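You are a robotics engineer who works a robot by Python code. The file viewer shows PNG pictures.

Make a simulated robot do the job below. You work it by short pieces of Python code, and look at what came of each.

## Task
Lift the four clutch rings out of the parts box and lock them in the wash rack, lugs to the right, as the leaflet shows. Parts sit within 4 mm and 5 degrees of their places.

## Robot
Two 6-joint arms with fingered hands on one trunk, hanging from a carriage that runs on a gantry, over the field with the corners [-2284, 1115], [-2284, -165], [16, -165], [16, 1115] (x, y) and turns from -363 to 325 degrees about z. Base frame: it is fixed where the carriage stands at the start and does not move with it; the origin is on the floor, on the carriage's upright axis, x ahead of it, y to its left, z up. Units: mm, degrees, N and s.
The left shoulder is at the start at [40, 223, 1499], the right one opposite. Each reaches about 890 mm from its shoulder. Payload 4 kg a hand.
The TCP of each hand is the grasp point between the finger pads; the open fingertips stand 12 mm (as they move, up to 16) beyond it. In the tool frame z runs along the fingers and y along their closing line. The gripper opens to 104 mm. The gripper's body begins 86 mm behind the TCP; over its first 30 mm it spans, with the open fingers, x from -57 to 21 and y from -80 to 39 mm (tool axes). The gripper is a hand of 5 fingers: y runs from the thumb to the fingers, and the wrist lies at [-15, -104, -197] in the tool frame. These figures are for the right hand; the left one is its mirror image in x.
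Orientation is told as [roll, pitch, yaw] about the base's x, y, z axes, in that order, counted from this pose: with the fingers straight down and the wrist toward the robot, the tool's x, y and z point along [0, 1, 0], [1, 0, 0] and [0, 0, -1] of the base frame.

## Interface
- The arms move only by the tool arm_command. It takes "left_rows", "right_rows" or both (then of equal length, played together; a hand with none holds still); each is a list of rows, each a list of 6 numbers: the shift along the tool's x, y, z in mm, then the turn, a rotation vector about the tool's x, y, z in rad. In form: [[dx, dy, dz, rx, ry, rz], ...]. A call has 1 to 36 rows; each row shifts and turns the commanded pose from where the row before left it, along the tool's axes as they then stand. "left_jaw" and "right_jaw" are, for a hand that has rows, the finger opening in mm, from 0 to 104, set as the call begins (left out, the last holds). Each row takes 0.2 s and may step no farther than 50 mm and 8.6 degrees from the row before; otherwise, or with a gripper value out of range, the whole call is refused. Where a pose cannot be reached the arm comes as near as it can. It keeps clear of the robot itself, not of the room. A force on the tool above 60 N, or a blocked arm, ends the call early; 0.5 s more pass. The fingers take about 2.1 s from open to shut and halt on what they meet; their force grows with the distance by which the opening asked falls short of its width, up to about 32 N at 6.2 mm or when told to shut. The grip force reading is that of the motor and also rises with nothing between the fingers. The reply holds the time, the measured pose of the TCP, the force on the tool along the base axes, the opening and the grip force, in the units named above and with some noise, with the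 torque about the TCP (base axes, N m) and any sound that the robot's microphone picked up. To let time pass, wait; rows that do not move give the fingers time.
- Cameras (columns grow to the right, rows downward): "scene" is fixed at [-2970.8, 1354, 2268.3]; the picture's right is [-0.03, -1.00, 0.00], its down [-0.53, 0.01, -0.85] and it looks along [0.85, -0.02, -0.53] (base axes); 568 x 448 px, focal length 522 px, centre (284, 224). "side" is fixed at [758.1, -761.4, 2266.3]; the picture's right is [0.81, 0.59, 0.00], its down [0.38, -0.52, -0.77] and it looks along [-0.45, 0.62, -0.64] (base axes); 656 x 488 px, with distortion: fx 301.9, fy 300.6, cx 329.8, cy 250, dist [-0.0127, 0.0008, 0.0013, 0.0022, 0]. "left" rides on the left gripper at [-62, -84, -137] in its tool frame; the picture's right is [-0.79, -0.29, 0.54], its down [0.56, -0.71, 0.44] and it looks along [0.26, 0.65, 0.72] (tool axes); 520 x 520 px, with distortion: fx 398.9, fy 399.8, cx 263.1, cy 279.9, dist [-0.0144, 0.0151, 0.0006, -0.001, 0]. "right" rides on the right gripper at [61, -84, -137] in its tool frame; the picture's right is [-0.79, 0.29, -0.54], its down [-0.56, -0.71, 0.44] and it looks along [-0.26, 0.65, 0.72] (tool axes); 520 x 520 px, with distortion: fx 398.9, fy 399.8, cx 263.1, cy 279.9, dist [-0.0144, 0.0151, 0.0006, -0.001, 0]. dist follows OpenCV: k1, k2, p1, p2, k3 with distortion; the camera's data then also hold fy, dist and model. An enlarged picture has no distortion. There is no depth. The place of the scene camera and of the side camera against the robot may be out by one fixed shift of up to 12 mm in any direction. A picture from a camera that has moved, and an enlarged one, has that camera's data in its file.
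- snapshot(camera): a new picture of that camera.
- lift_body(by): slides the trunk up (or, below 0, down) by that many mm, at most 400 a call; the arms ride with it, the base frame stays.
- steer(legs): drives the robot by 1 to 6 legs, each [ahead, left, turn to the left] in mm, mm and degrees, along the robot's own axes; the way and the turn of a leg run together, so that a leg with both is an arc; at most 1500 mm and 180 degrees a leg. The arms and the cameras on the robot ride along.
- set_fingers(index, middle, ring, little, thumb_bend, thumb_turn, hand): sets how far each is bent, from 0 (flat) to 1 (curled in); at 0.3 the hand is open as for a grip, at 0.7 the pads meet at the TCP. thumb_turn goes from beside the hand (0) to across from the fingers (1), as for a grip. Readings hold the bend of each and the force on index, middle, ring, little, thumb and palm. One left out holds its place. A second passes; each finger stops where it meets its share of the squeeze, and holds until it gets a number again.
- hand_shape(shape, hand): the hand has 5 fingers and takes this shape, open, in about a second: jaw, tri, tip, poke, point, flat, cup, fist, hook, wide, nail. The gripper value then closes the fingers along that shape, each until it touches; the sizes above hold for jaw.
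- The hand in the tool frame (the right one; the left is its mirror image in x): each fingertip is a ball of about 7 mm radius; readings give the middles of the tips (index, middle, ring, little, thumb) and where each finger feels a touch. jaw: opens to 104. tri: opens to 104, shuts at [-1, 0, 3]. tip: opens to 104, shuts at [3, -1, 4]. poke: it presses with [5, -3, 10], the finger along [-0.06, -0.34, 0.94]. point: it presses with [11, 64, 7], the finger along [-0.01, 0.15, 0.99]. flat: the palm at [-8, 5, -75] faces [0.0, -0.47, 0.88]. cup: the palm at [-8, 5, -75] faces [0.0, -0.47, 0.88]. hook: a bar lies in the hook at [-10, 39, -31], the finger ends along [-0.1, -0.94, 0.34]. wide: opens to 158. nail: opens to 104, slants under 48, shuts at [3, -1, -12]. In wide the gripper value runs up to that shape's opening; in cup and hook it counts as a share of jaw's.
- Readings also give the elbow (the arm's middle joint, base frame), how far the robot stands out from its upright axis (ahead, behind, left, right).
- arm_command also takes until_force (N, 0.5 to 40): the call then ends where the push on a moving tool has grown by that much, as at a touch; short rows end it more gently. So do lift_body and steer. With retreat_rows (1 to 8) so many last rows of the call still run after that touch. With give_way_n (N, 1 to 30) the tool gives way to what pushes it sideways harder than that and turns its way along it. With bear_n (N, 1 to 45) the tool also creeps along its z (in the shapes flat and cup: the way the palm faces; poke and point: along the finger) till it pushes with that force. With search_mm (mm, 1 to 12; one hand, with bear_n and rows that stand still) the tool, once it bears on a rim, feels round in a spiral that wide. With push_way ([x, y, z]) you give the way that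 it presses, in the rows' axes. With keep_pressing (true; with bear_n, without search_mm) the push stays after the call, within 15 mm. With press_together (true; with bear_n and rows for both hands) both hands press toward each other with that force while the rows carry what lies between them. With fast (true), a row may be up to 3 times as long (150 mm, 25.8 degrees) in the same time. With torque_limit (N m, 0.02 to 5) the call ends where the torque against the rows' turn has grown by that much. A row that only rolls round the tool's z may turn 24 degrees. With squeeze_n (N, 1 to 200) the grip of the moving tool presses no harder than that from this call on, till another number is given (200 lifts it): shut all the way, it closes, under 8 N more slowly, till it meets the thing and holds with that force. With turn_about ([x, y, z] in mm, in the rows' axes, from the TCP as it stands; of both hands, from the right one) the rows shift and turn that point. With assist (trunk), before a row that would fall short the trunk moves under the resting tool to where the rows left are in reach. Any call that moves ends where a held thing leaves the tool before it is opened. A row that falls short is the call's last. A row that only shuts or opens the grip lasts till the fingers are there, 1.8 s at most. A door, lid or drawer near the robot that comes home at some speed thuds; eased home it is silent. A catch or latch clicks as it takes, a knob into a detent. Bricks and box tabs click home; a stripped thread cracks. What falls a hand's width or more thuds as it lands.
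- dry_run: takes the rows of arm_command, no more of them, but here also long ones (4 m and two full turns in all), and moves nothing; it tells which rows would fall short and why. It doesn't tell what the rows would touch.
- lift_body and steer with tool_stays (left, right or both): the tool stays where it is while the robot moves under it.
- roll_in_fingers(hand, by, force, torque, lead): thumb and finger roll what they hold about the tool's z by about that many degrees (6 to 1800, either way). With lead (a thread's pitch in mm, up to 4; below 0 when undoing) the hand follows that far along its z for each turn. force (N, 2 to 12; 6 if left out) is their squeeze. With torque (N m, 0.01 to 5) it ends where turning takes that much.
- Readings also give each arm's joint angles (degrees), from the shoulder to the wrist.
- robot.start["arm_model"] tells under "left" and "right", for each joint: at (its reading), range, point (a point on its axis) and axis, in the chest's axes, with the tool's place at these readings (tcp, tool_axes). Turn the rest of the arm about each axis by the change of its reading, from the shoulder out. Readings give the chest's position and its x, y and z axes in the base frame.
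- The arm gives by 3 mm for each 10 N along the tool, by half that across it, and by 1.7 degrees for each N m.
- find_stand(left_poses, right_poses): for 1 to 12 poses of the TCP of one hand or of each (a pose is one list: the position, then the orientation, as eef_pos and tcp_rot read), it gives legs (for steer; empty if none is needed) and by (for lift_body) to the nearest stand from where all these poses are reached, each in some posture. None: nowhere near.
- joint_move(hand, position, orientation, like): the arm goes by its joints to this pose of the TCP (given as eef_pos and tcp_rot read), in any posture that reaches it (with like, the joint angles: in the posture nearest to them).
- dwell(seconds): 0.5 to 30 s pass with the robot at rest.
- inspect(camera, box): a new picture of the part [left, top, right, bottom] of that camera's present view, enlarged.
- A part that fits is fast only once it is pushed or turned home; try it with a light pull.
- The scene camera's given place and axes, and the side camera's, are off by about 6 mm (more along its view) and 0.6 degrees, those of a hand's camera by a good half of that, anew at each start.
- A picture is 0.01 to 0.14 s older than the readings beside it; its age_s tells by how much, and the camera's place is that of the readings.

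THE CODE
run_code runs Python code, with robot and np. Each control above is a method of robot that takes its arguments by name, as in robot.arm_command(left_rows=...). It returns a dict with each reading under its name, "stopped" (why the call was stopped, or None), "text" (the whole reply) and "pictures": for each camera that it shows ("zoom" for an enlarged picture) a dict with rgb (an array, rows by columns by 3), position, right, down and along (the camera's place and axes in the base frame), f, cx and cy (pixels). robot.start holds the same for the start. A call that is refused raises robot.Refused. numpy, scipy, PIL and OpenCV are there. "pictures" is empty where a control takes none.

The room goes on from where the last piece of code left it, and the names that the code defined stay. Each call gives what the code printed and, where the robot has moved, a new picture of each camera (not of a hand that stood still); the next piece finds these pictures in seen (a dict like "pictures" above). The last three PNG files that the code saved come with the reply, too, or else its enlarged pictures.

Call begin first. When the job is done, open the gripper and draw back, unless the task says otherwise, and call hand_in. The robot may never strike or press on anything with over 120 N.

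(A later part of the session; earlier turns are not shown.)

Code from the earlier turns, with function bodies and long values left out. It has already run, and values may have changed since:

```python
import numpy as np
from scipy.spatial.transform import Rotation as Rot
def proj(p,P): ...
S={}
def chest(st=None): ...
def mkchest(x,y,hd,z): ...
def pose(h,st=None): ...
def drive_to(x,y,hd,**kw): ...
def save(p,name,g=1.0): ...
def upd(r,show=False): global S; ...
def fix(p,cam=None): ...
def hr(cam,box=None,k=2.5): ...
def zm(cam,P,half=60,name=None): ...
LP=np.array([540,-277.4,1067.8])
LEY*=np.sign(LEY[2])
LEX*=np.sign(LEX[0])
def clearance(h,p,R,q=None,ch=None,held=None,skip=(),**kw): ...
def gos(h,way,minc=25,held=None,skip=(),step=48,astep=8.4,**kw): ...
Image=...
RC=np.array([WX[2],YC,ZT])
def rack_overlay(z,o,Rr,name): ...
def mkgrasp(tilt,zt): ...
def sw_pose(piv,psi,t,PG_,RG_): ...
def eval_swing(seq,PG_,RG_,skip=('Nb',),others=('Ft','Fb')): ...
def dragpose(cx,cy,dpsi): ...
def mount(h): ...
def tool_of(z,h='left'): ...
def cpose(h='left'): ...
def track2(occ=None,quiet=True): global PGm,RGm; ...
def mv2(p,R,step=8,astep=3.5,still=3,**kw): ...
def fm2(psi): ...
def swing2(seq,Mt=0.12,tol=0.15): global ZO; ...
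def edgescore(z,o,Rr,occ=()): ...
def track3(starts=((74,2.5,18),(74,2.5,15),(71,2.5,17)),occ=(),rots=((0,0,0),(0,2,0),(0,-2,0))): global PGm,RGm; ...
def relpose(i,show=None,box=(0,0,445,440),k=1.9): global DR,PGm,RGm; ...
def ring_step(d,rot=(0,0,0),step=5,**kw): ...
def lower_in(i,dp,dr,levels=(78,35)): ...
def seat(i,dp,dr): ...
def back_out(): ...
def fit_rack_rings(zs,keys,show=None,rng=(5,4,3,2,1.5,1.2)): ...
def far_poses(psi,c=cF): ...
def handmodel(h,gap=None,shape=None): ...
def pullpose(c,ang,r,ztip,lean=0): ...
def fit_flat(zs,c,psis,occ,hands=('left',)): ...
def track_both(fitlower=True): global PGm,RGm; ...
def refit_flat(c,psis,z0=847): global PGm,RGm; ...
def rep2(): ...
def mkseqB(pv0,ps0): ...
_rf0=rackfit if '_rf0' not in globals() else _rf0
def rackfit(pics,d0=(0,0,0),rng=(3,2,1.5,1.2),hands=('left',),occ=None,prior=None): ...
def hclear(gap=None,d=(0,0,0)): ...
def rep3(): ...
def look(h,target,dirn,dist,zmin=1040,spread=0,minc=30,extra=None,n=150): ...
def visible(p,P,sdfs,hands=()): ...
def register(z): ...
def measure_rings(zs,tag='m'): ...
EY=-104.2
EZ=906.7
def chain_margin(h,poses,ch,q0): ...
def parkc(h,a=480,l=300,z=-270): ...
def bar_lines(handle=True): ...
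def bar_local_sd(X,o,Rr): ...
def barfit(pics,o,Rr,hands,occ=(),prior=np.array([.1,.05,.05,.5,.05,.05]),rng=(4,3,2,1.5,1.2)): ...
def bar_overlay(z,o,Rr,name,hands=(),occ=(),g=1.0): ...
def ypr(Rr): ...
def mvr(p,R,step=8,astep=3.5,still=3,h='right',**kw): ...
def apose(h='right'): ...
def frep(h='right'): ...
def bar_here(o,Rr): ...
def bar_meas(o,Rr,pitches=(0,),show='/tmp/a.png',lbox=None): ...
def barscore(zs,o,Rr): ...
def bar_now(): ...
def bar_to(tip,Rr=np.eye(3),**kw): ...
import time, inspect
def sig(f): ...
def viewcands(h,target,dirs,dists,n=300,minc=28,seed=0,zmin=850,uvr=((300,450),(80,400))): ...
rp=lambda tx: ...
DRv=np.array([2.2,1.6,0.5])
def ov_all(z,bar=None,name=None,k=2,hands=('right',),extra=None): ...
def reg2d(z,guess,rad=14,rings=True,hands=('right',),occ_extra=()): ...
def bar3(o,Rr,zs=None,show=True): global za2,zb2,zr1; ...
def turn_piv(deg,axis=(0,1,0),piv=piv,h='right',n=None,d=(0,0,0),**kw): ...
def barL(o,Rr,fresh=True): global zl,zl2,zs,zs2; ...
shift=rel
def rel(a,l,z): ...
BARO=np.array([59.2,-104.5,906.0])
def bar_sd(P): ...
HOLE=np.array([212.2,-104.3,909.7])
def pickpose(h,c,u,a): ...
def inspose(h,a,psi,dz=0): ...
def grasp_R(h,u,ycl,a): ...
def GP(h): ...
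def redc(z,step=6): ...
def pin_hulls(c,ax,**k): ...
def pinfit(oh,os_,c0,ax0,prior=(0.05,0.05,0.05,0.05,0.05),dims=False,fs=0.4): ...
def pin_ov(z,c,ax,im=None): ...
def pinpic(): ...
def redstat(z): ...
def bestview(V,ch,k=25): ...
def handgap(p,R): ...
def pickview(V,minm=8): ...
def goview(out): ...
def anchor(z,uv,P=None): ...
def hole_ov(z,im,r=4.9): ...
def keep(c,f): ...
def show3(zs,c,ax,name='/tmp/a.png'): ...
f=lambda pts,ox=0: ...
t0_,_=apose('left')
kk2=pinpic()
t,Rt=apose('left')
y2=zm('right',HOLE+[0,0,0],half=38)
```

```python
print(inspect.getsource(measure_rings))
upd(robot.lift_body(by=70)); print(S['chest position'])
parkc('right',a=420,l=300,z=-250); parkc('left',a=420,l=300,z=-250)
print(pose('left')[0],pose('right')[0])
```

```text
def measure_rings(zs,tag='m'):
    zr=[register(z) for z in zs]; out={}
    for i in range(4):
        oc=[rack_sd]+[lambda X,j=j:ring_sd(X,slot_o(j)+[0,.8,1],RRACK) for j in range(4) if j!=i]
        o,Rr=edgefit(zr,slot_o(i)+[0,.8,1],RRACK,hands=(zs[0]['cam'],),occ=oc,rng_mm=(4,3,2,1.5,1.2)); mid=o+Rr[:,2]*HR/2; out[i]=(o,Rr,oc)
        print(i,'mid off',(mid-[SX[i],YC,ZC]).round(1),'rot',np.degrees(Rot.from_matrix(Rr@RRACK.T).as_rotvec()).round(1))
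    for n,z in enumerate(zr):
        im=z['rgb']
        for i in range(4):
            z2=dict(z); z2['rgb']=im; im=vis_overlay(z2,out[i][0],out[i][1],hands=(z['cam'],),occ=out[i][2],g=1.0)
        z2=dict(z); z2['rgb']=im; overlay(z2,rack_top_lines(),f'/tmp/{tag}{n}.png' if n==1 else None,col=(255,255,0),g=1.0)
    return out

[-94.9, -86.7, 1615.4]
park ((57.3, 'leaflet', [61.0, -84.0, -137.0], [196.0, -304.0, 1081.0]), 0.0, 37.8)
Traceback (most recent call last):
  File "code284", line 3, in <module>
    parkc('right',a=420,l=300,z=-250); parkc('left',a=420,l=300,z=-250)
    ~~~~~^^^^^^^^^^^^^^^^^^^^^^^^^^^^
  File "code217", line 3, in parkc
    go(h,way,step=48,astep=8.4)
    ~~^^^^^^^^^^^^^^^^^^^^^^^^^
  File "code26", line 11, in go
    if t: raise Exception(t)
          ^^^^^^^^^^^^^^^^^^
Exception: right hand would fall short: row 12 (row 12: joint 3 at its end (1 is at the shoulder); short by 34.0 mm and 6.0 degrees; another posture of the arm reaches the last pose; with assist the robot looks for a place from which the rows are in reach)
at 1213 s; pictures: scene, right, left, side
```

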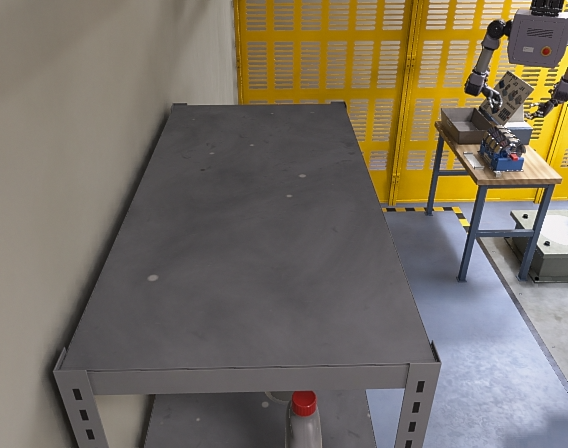

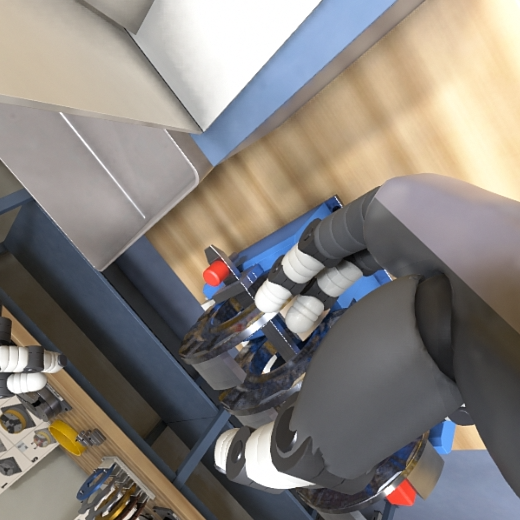

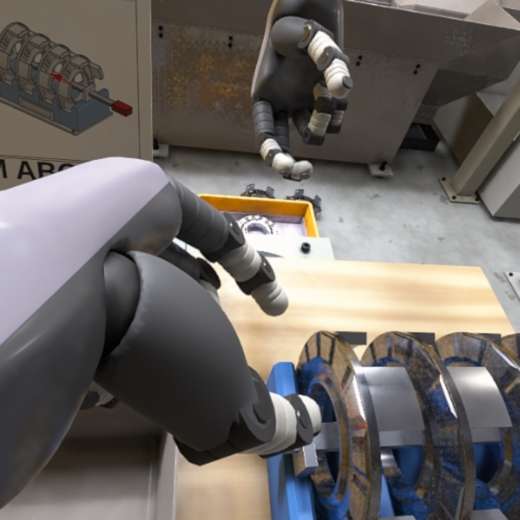

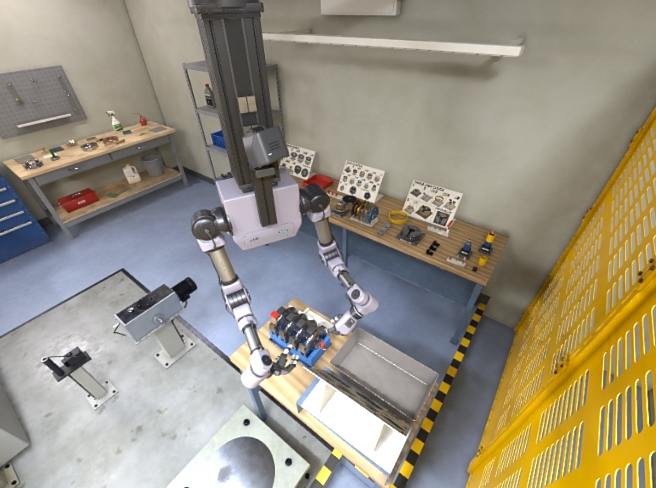

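```python
parkc('right'); parkc('left'); print(pose('left')[0],pose('right')[0],S['left_elbow'],S['right_elbow'])
c0,C0=chest(); relp={h:(C0.T@(pose(h)[0]-c0),C0.T@pose(h)[1],np.array(S[h+'_joint angles'])) for h in ('left','right')}
path=[(x,y,-28) for x,y in zip(np.linspace(-95,-200,8),np.linspace(-87,450,8))]+[(-200,450,a) for a in np.linspace(-28,-90,8)]
for h in ('left','right'):
    print(h,min((clearance(h,ch[0]+ch[1]@relp[h][0],ch[1]@relp[h][1],relp[h][2],ch)[:2] for ch in [mkchest(*s_,c0[2]) for s_ in path])))
```

```text
park ((52.7, 'leaflet', [61.0, -84.0, -137.0], [199.0, -299.0, 1083.0]), 7.2, 0.3)
park ((125.7, 'R0', [-8.0, 27.0, 4.0], [266.0, -88.0, 1098.0]), 7.4, 0.0)
[ 471.4  -49.7 1347.1] [ 187.6 -574.4 1346.7] [121.9, 133.0, 1280.0] [-155.5, -383.5, 1279.5]
left (291.8, 'R1')
right (187.3, 'leaflet')
at 1221 s; pictures: scene, right, left, side
```

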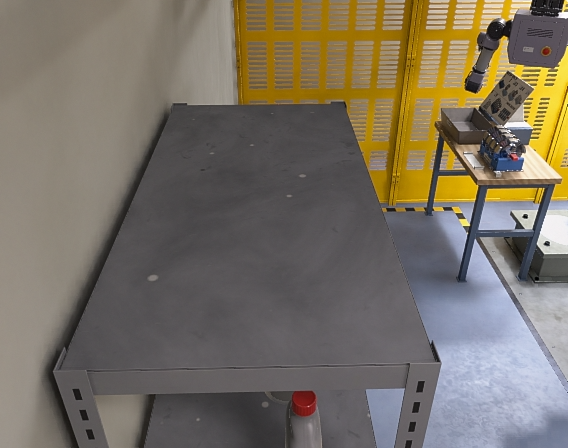

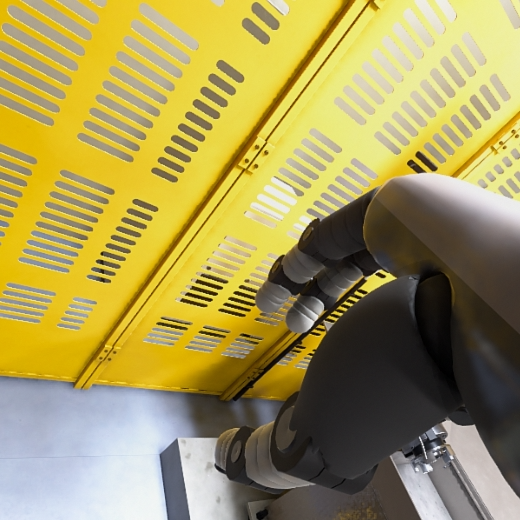

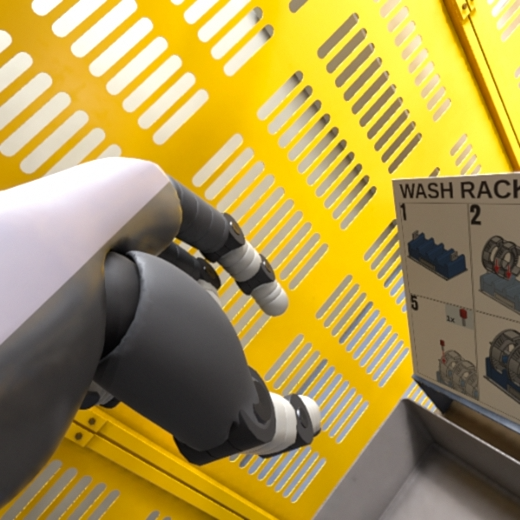

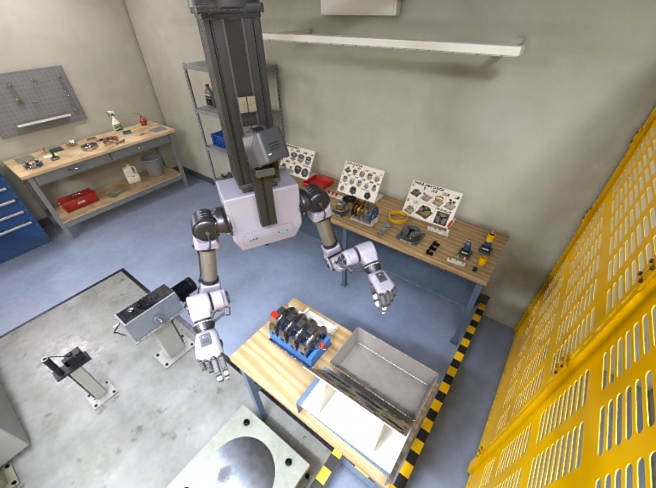

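```python
drive_to(-200,400,-28); drive_to(-200,400,-90); upd(robot.lift_body(by=-70))
upd(robot.arm_command(left_rows=[[0.]*6]*6,right_rows=[[0.]*6]*6,left_jaw=70,right_jaw=70))
TG=np.array([50,-104,915.]); Z=[]
def rackpic():
    s=fix(dict(robot.snapshot(camera='left')['pictures']['left']),'left'); P=np.array([[x,y,z] for x in (-150,245) for y in (-195,-15) for z in (860,995)]); uv=proj(s,P); lo=np.clip(uv.min(0)-5,0,520); hi=np.clip(uv.max(0)+5,0,520)
    return hr('left',[int(lo[0]),int(lo[1]),int(hi[0]),int(hi[1])],3.0)
for dirn,dist in (((0.0,0.35,1),520),((-0.1,1,0.75),520)):
    if look('left',TG,dirn,dist,zmin=1100,spread=0.06,minc=50): Z.append(rackpic())
for i,z in enumerate(Z): save(z,f'/tmp/v{i}.png')
```

```text
base [-197.6, 399.4, -28.2] [-199.7, 398.6, 1615.6]
base [-200.0, 395.6, -89.7] [-199.7, 398.5, 1615.6]
view [ 123.  -26. 1258.] [  10.   39.    0.  132.   57. -101.  -19.] ((248.1, 'R1', [-8.0, 43.0, 4.0], [116.0, -36.0, 1257.0]), 7.9, 0.2)
no view 0
at 1233 s; pictures: scene, right, left, side, v0.png
```

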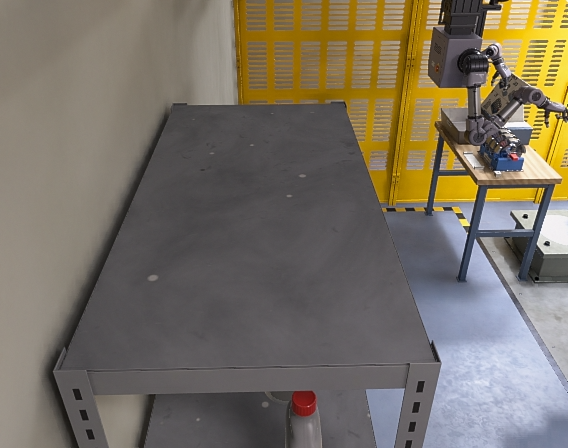

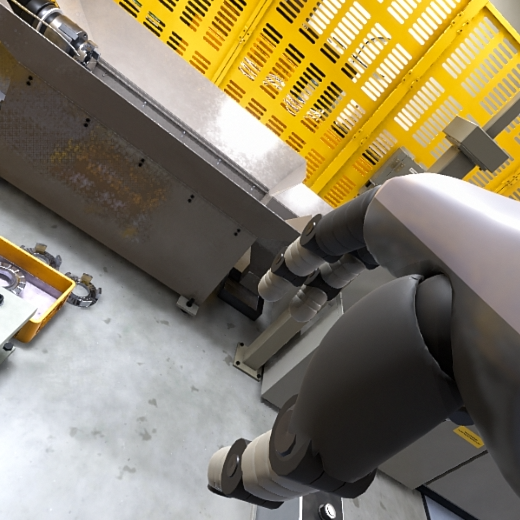

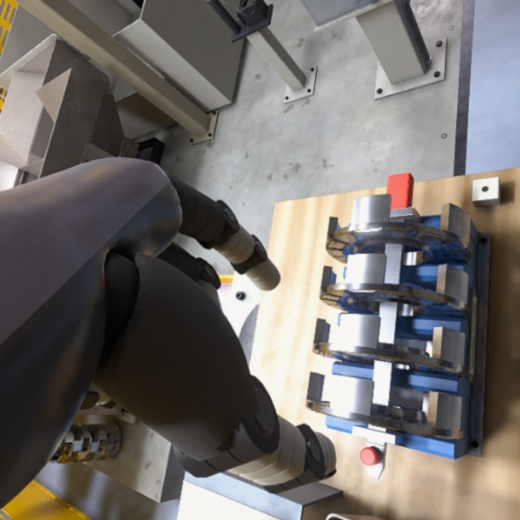

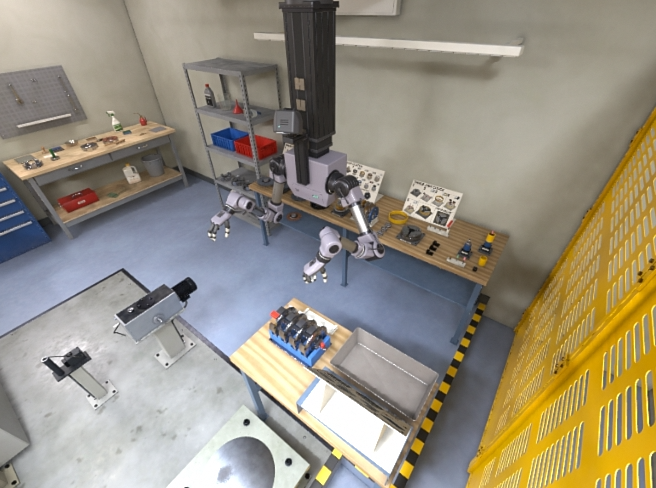

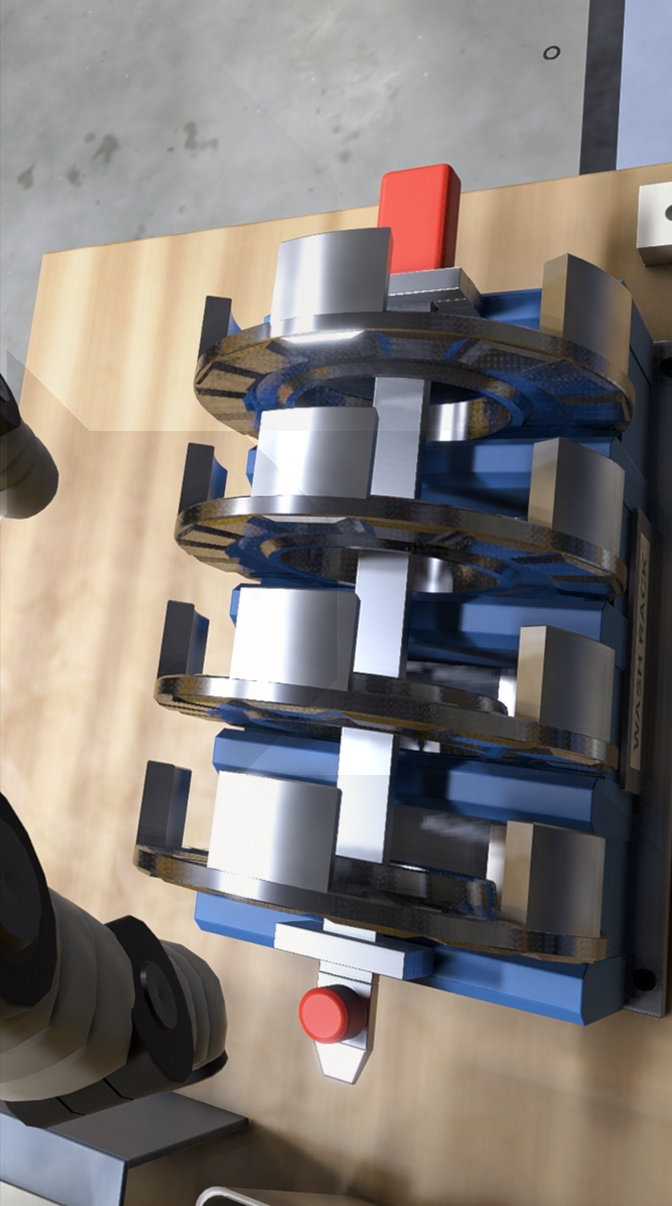

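```python
for dirn,dist in (((0.25,0.9,0.9),480),((0.1,0.8,1),480),((0.4,0.7,1),500)):
    if look('left',TG,dirn,dist,zmin=1080,spread=0.08,minc=50): Z.append(rackpic()); break
out=measure_rings(Z)
print(look('left',np.array([520,-260,1070.]),(-0.5,1,0.5),600,zmin=1080,spread=0.1,minc=50))
s=fix(dict(robot.snapshot(camera='left')['pictures']['left']),'left'); P=np.array([LP+LEX*a+LEY*b for a in (-225,215) for b in (-160,175)]); uv=proj(s,P); lo=np.clip(uv.min(0)-5,0,520); hi=np.clip(uv.max(0)+5,0,520)
zl_=hr('left',[int(lo[0]),int(lo[1]),int(hi[0]),int(hi[1])],3.5); save(zl_,'/tmp/leaf.png',g=1.3)
```

```text
view [  64.  150. 1105.] [-56.   0.   0. 133.  -4. -28. 109.] ((132.5, 'R2', [-8.0, 43.0, 4.0], [41.0, 42.0, 1115.0]), 10.2, 0.2)
edgefit n 448 inlier 0.63
rack [1.1 3.8 9.7] [ 2.61 -2.17  0.34]
edgefit n 568 inlier 0.91
rack [ 1.4 -0.   0.4] [ 0.16  0.06 -0.01]
edgefit n 233 inlier 0.65
0 mid off [-3.   4.3  1.5] rot [ 1.3  0.5 -0.2]
edgefit n 180 inlier 0.67
1 mid off [0.  4.2 2. ] rot [ 1.2 -1.4  0.1]
edgefit n 202 inlier 0.68
2 mid off [0.2 3.9 3.3] rot [-0.5 -0.7 -0.5]
edgefit n 202 inlier 0.66
3 mid off [-1.1  2.6  3.5] rot [-1.  -0.6 -0.1]
view [ 206.   75. 1177.] [-47.  32.   0. 128. 105.  36.  98.] ((189.2, 'R0', [-9.0, 48.0, -10.0], [206.0, 75.0, 1177.0]), 5.8, 0.3)
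True
at 1243 s; pictures: scene, left, side, m1.png, leaf.png
```

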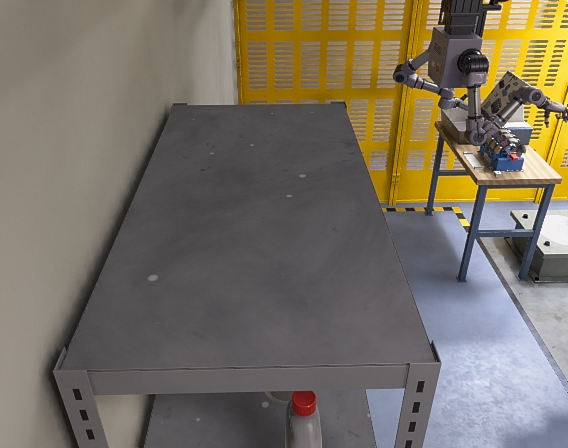

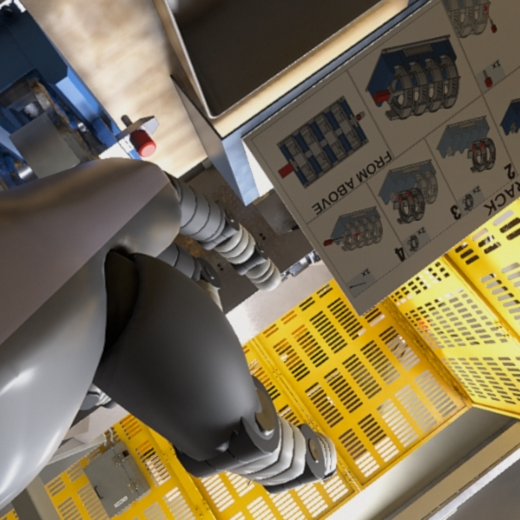

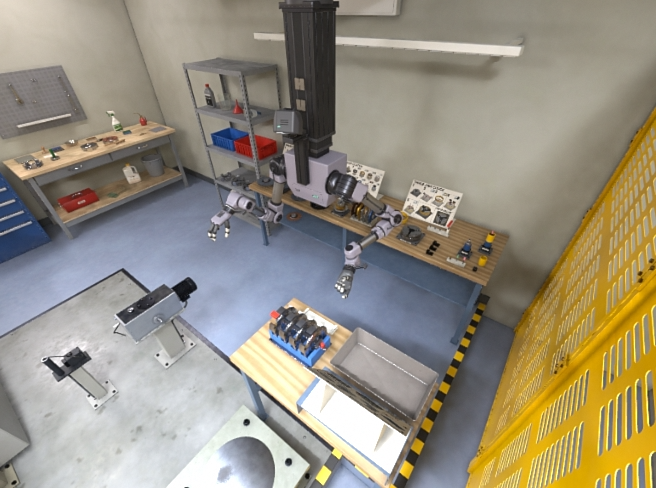

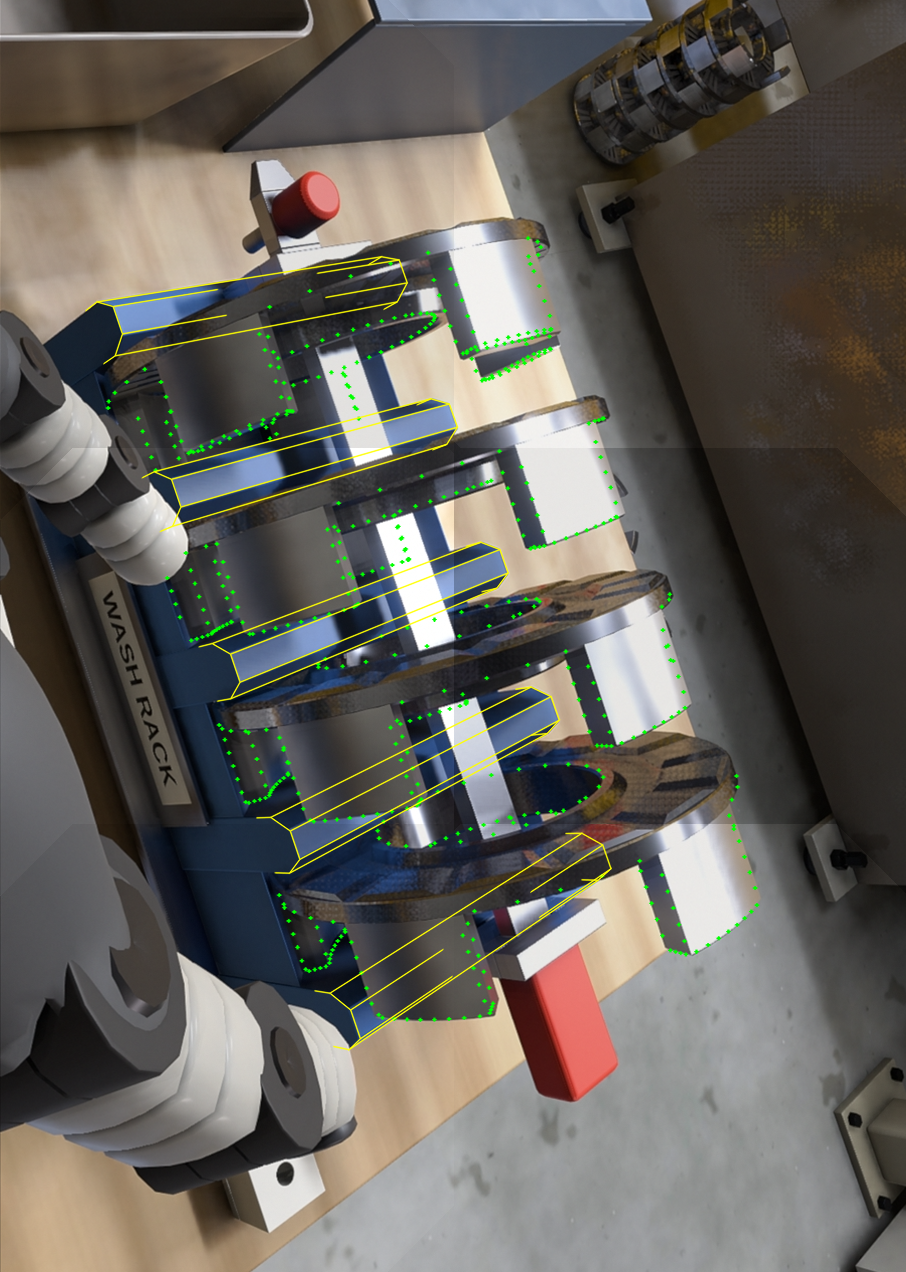

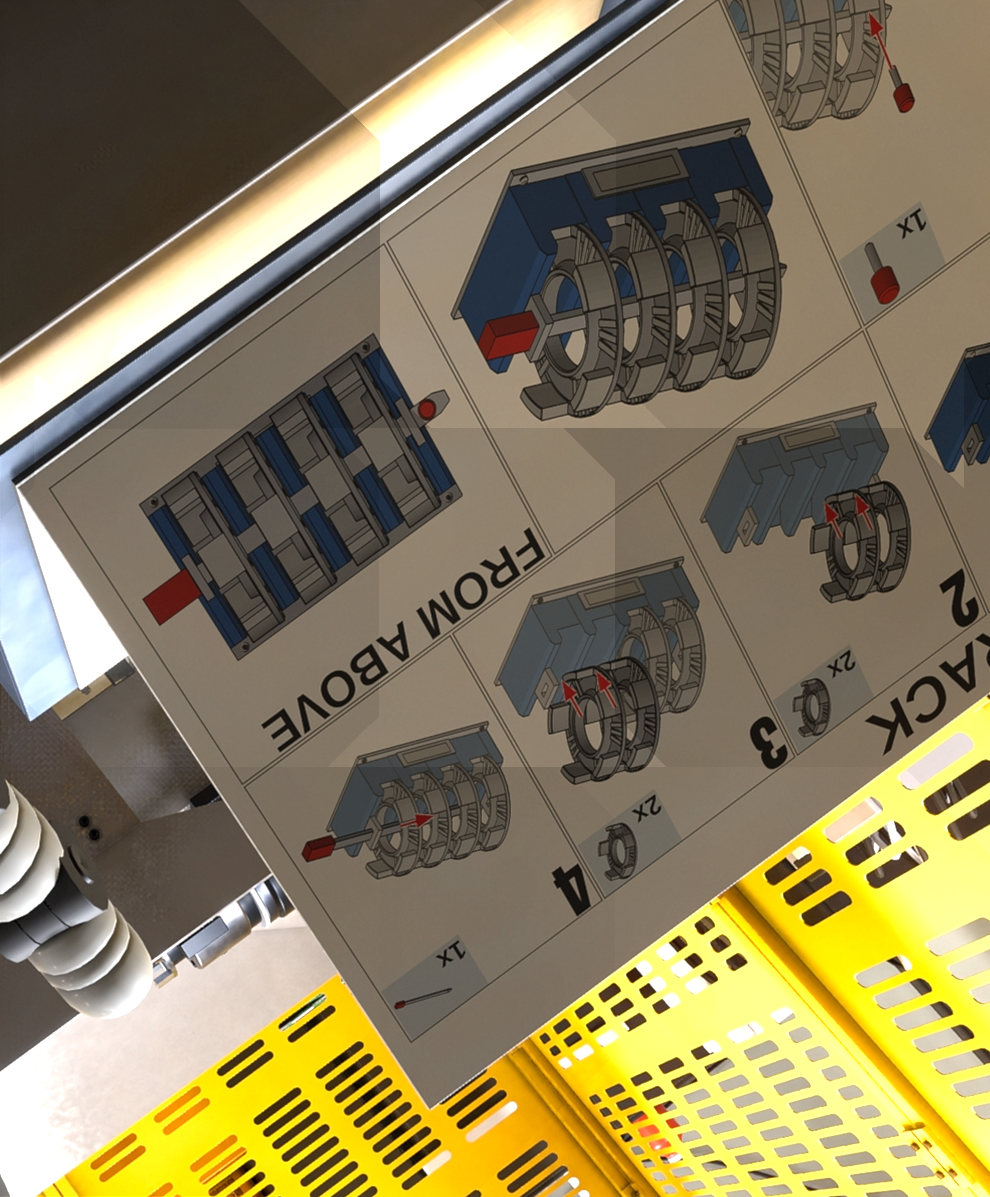

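```python
_reg0=register
def register(z):
    q0=reg2d(z,(0,0),rad=12,rings=False,hands=(z['cam'],))
    ok_,Rk=_rf0([q0],DRv,rng=(2,1.5,1.2),hands=(z['cam'],),occ=[lambda X:bar_local_sd(X,BARO,np.eye(3))],prior=np.array([.3,.3,.6,4,4,4])); print('rack',(ok_-RC).round(1),np.degrees(Rot.from_matrix(Rk).as_rotvec()).round(2))
    q=dict(q0); q['position']=Rk.T@(z['position']-ok_)+RC
    for k in ('right','down','along'): q[k]=Rk.T@z[k]
    return q
out=measure_rings(Z[::-1])
```

```text
shift [3.25 1.  ] 0.153 710
edgefit n 565 inlier 0.92
rack [ 2.2  1.  -0.1] [0.18 0.06 0.03]
shift [ 0. -8.] 0.13 728
edgefit n 561 inlier 0.83
rack [ 2.1  1.1 -0.9] [ 0.22 -0.05  0.2 ]
edgefit n 282 inlier 0.7
0 mid off [-2.   0.9  1.3] rot [ 0.4 -1.5  0.1]
edgefit n 192 inlier 0.65
1 mid off [0.  1.3 1.7] rot [ 0.4 -1.7  0. ]
edgefit n 215 inlier 0.71
2 mid off [-0.5  1.4  1.6] rot [ 0.2 -1.2 -0.6]
edgefit n 223 inlier 0.78
3 mid off [-1.6  1.2  1.8] rot [ 0.3 -1.5  0.2]
at 1243 s; pictures: m1.png
```

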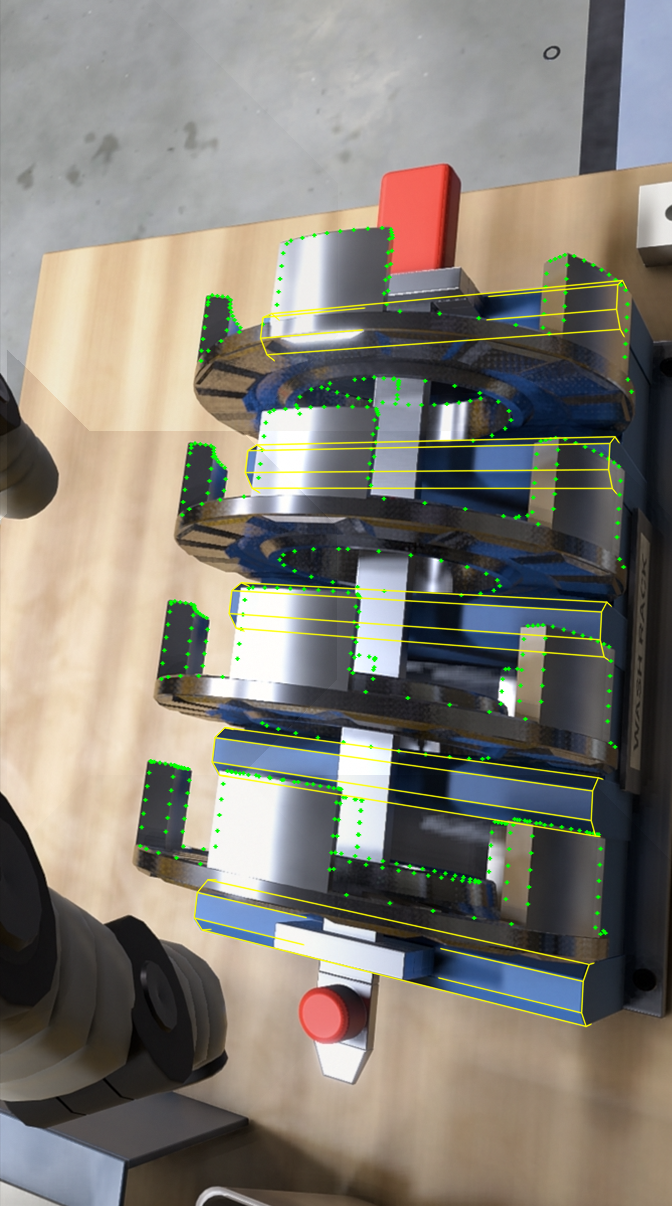

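```python
parkc('left'); upd(robot.steer(legs=[[-150,0,0]])); upd(robot.dwell(seconds=8))
print(pose('left')[0],pose('right')[0],S['left_finger_gap'],S['right_finger_gap'])
ys=zm('side',np.array([150,-104,900.]),half=55,name='/tmp/a.png'); zb=zm('scene',np.array([-60,EY,EZ]),half=24,name='/tmp/b.png')
```

```text
park ((187.5, 'R0', [-10.0, 49.0, -27.0], [188.0, 59.0, 1190.0]), 5.8, 0.3)
[ 102.8   70.2 1275.6] [-496.5   66.2 1276.9] 72.2 74.2
at 1261 s; pictures: scene, right, left, side, a.png, b.png
```

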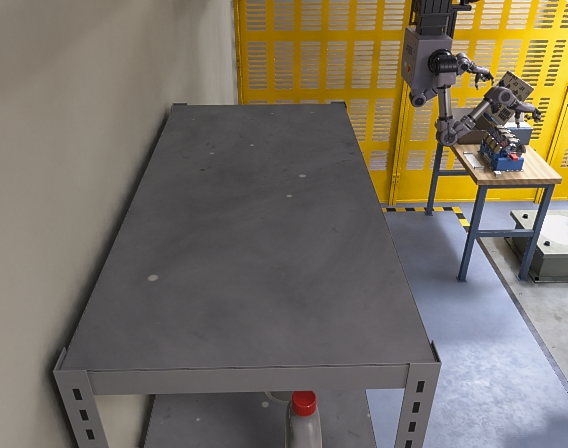

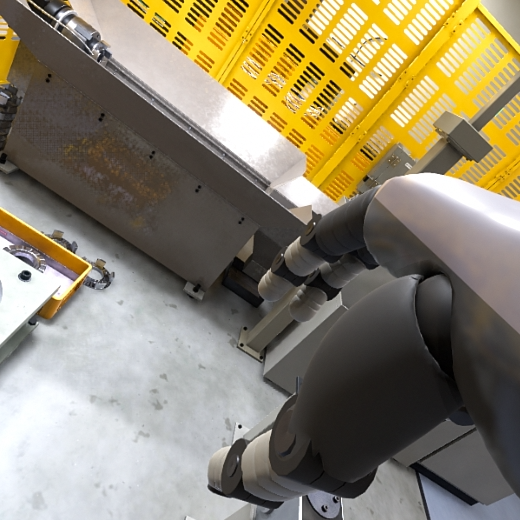

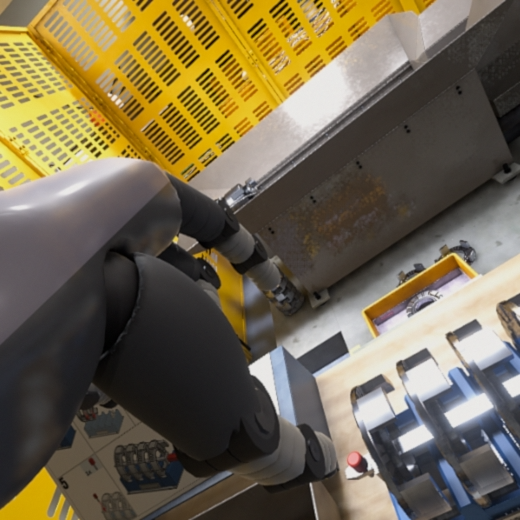

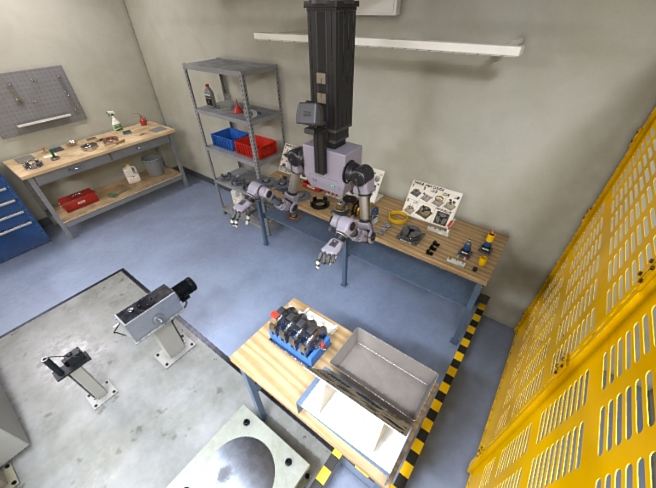

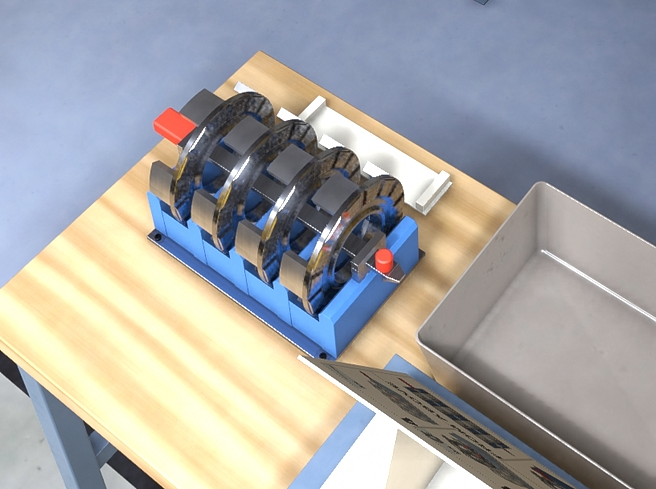

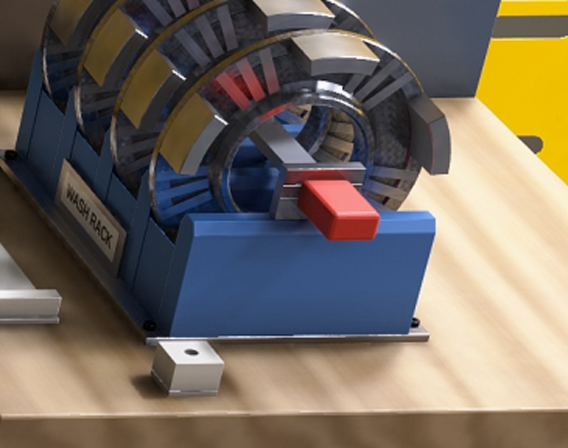

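Request:
hand_in()

```text
Handed in.
```

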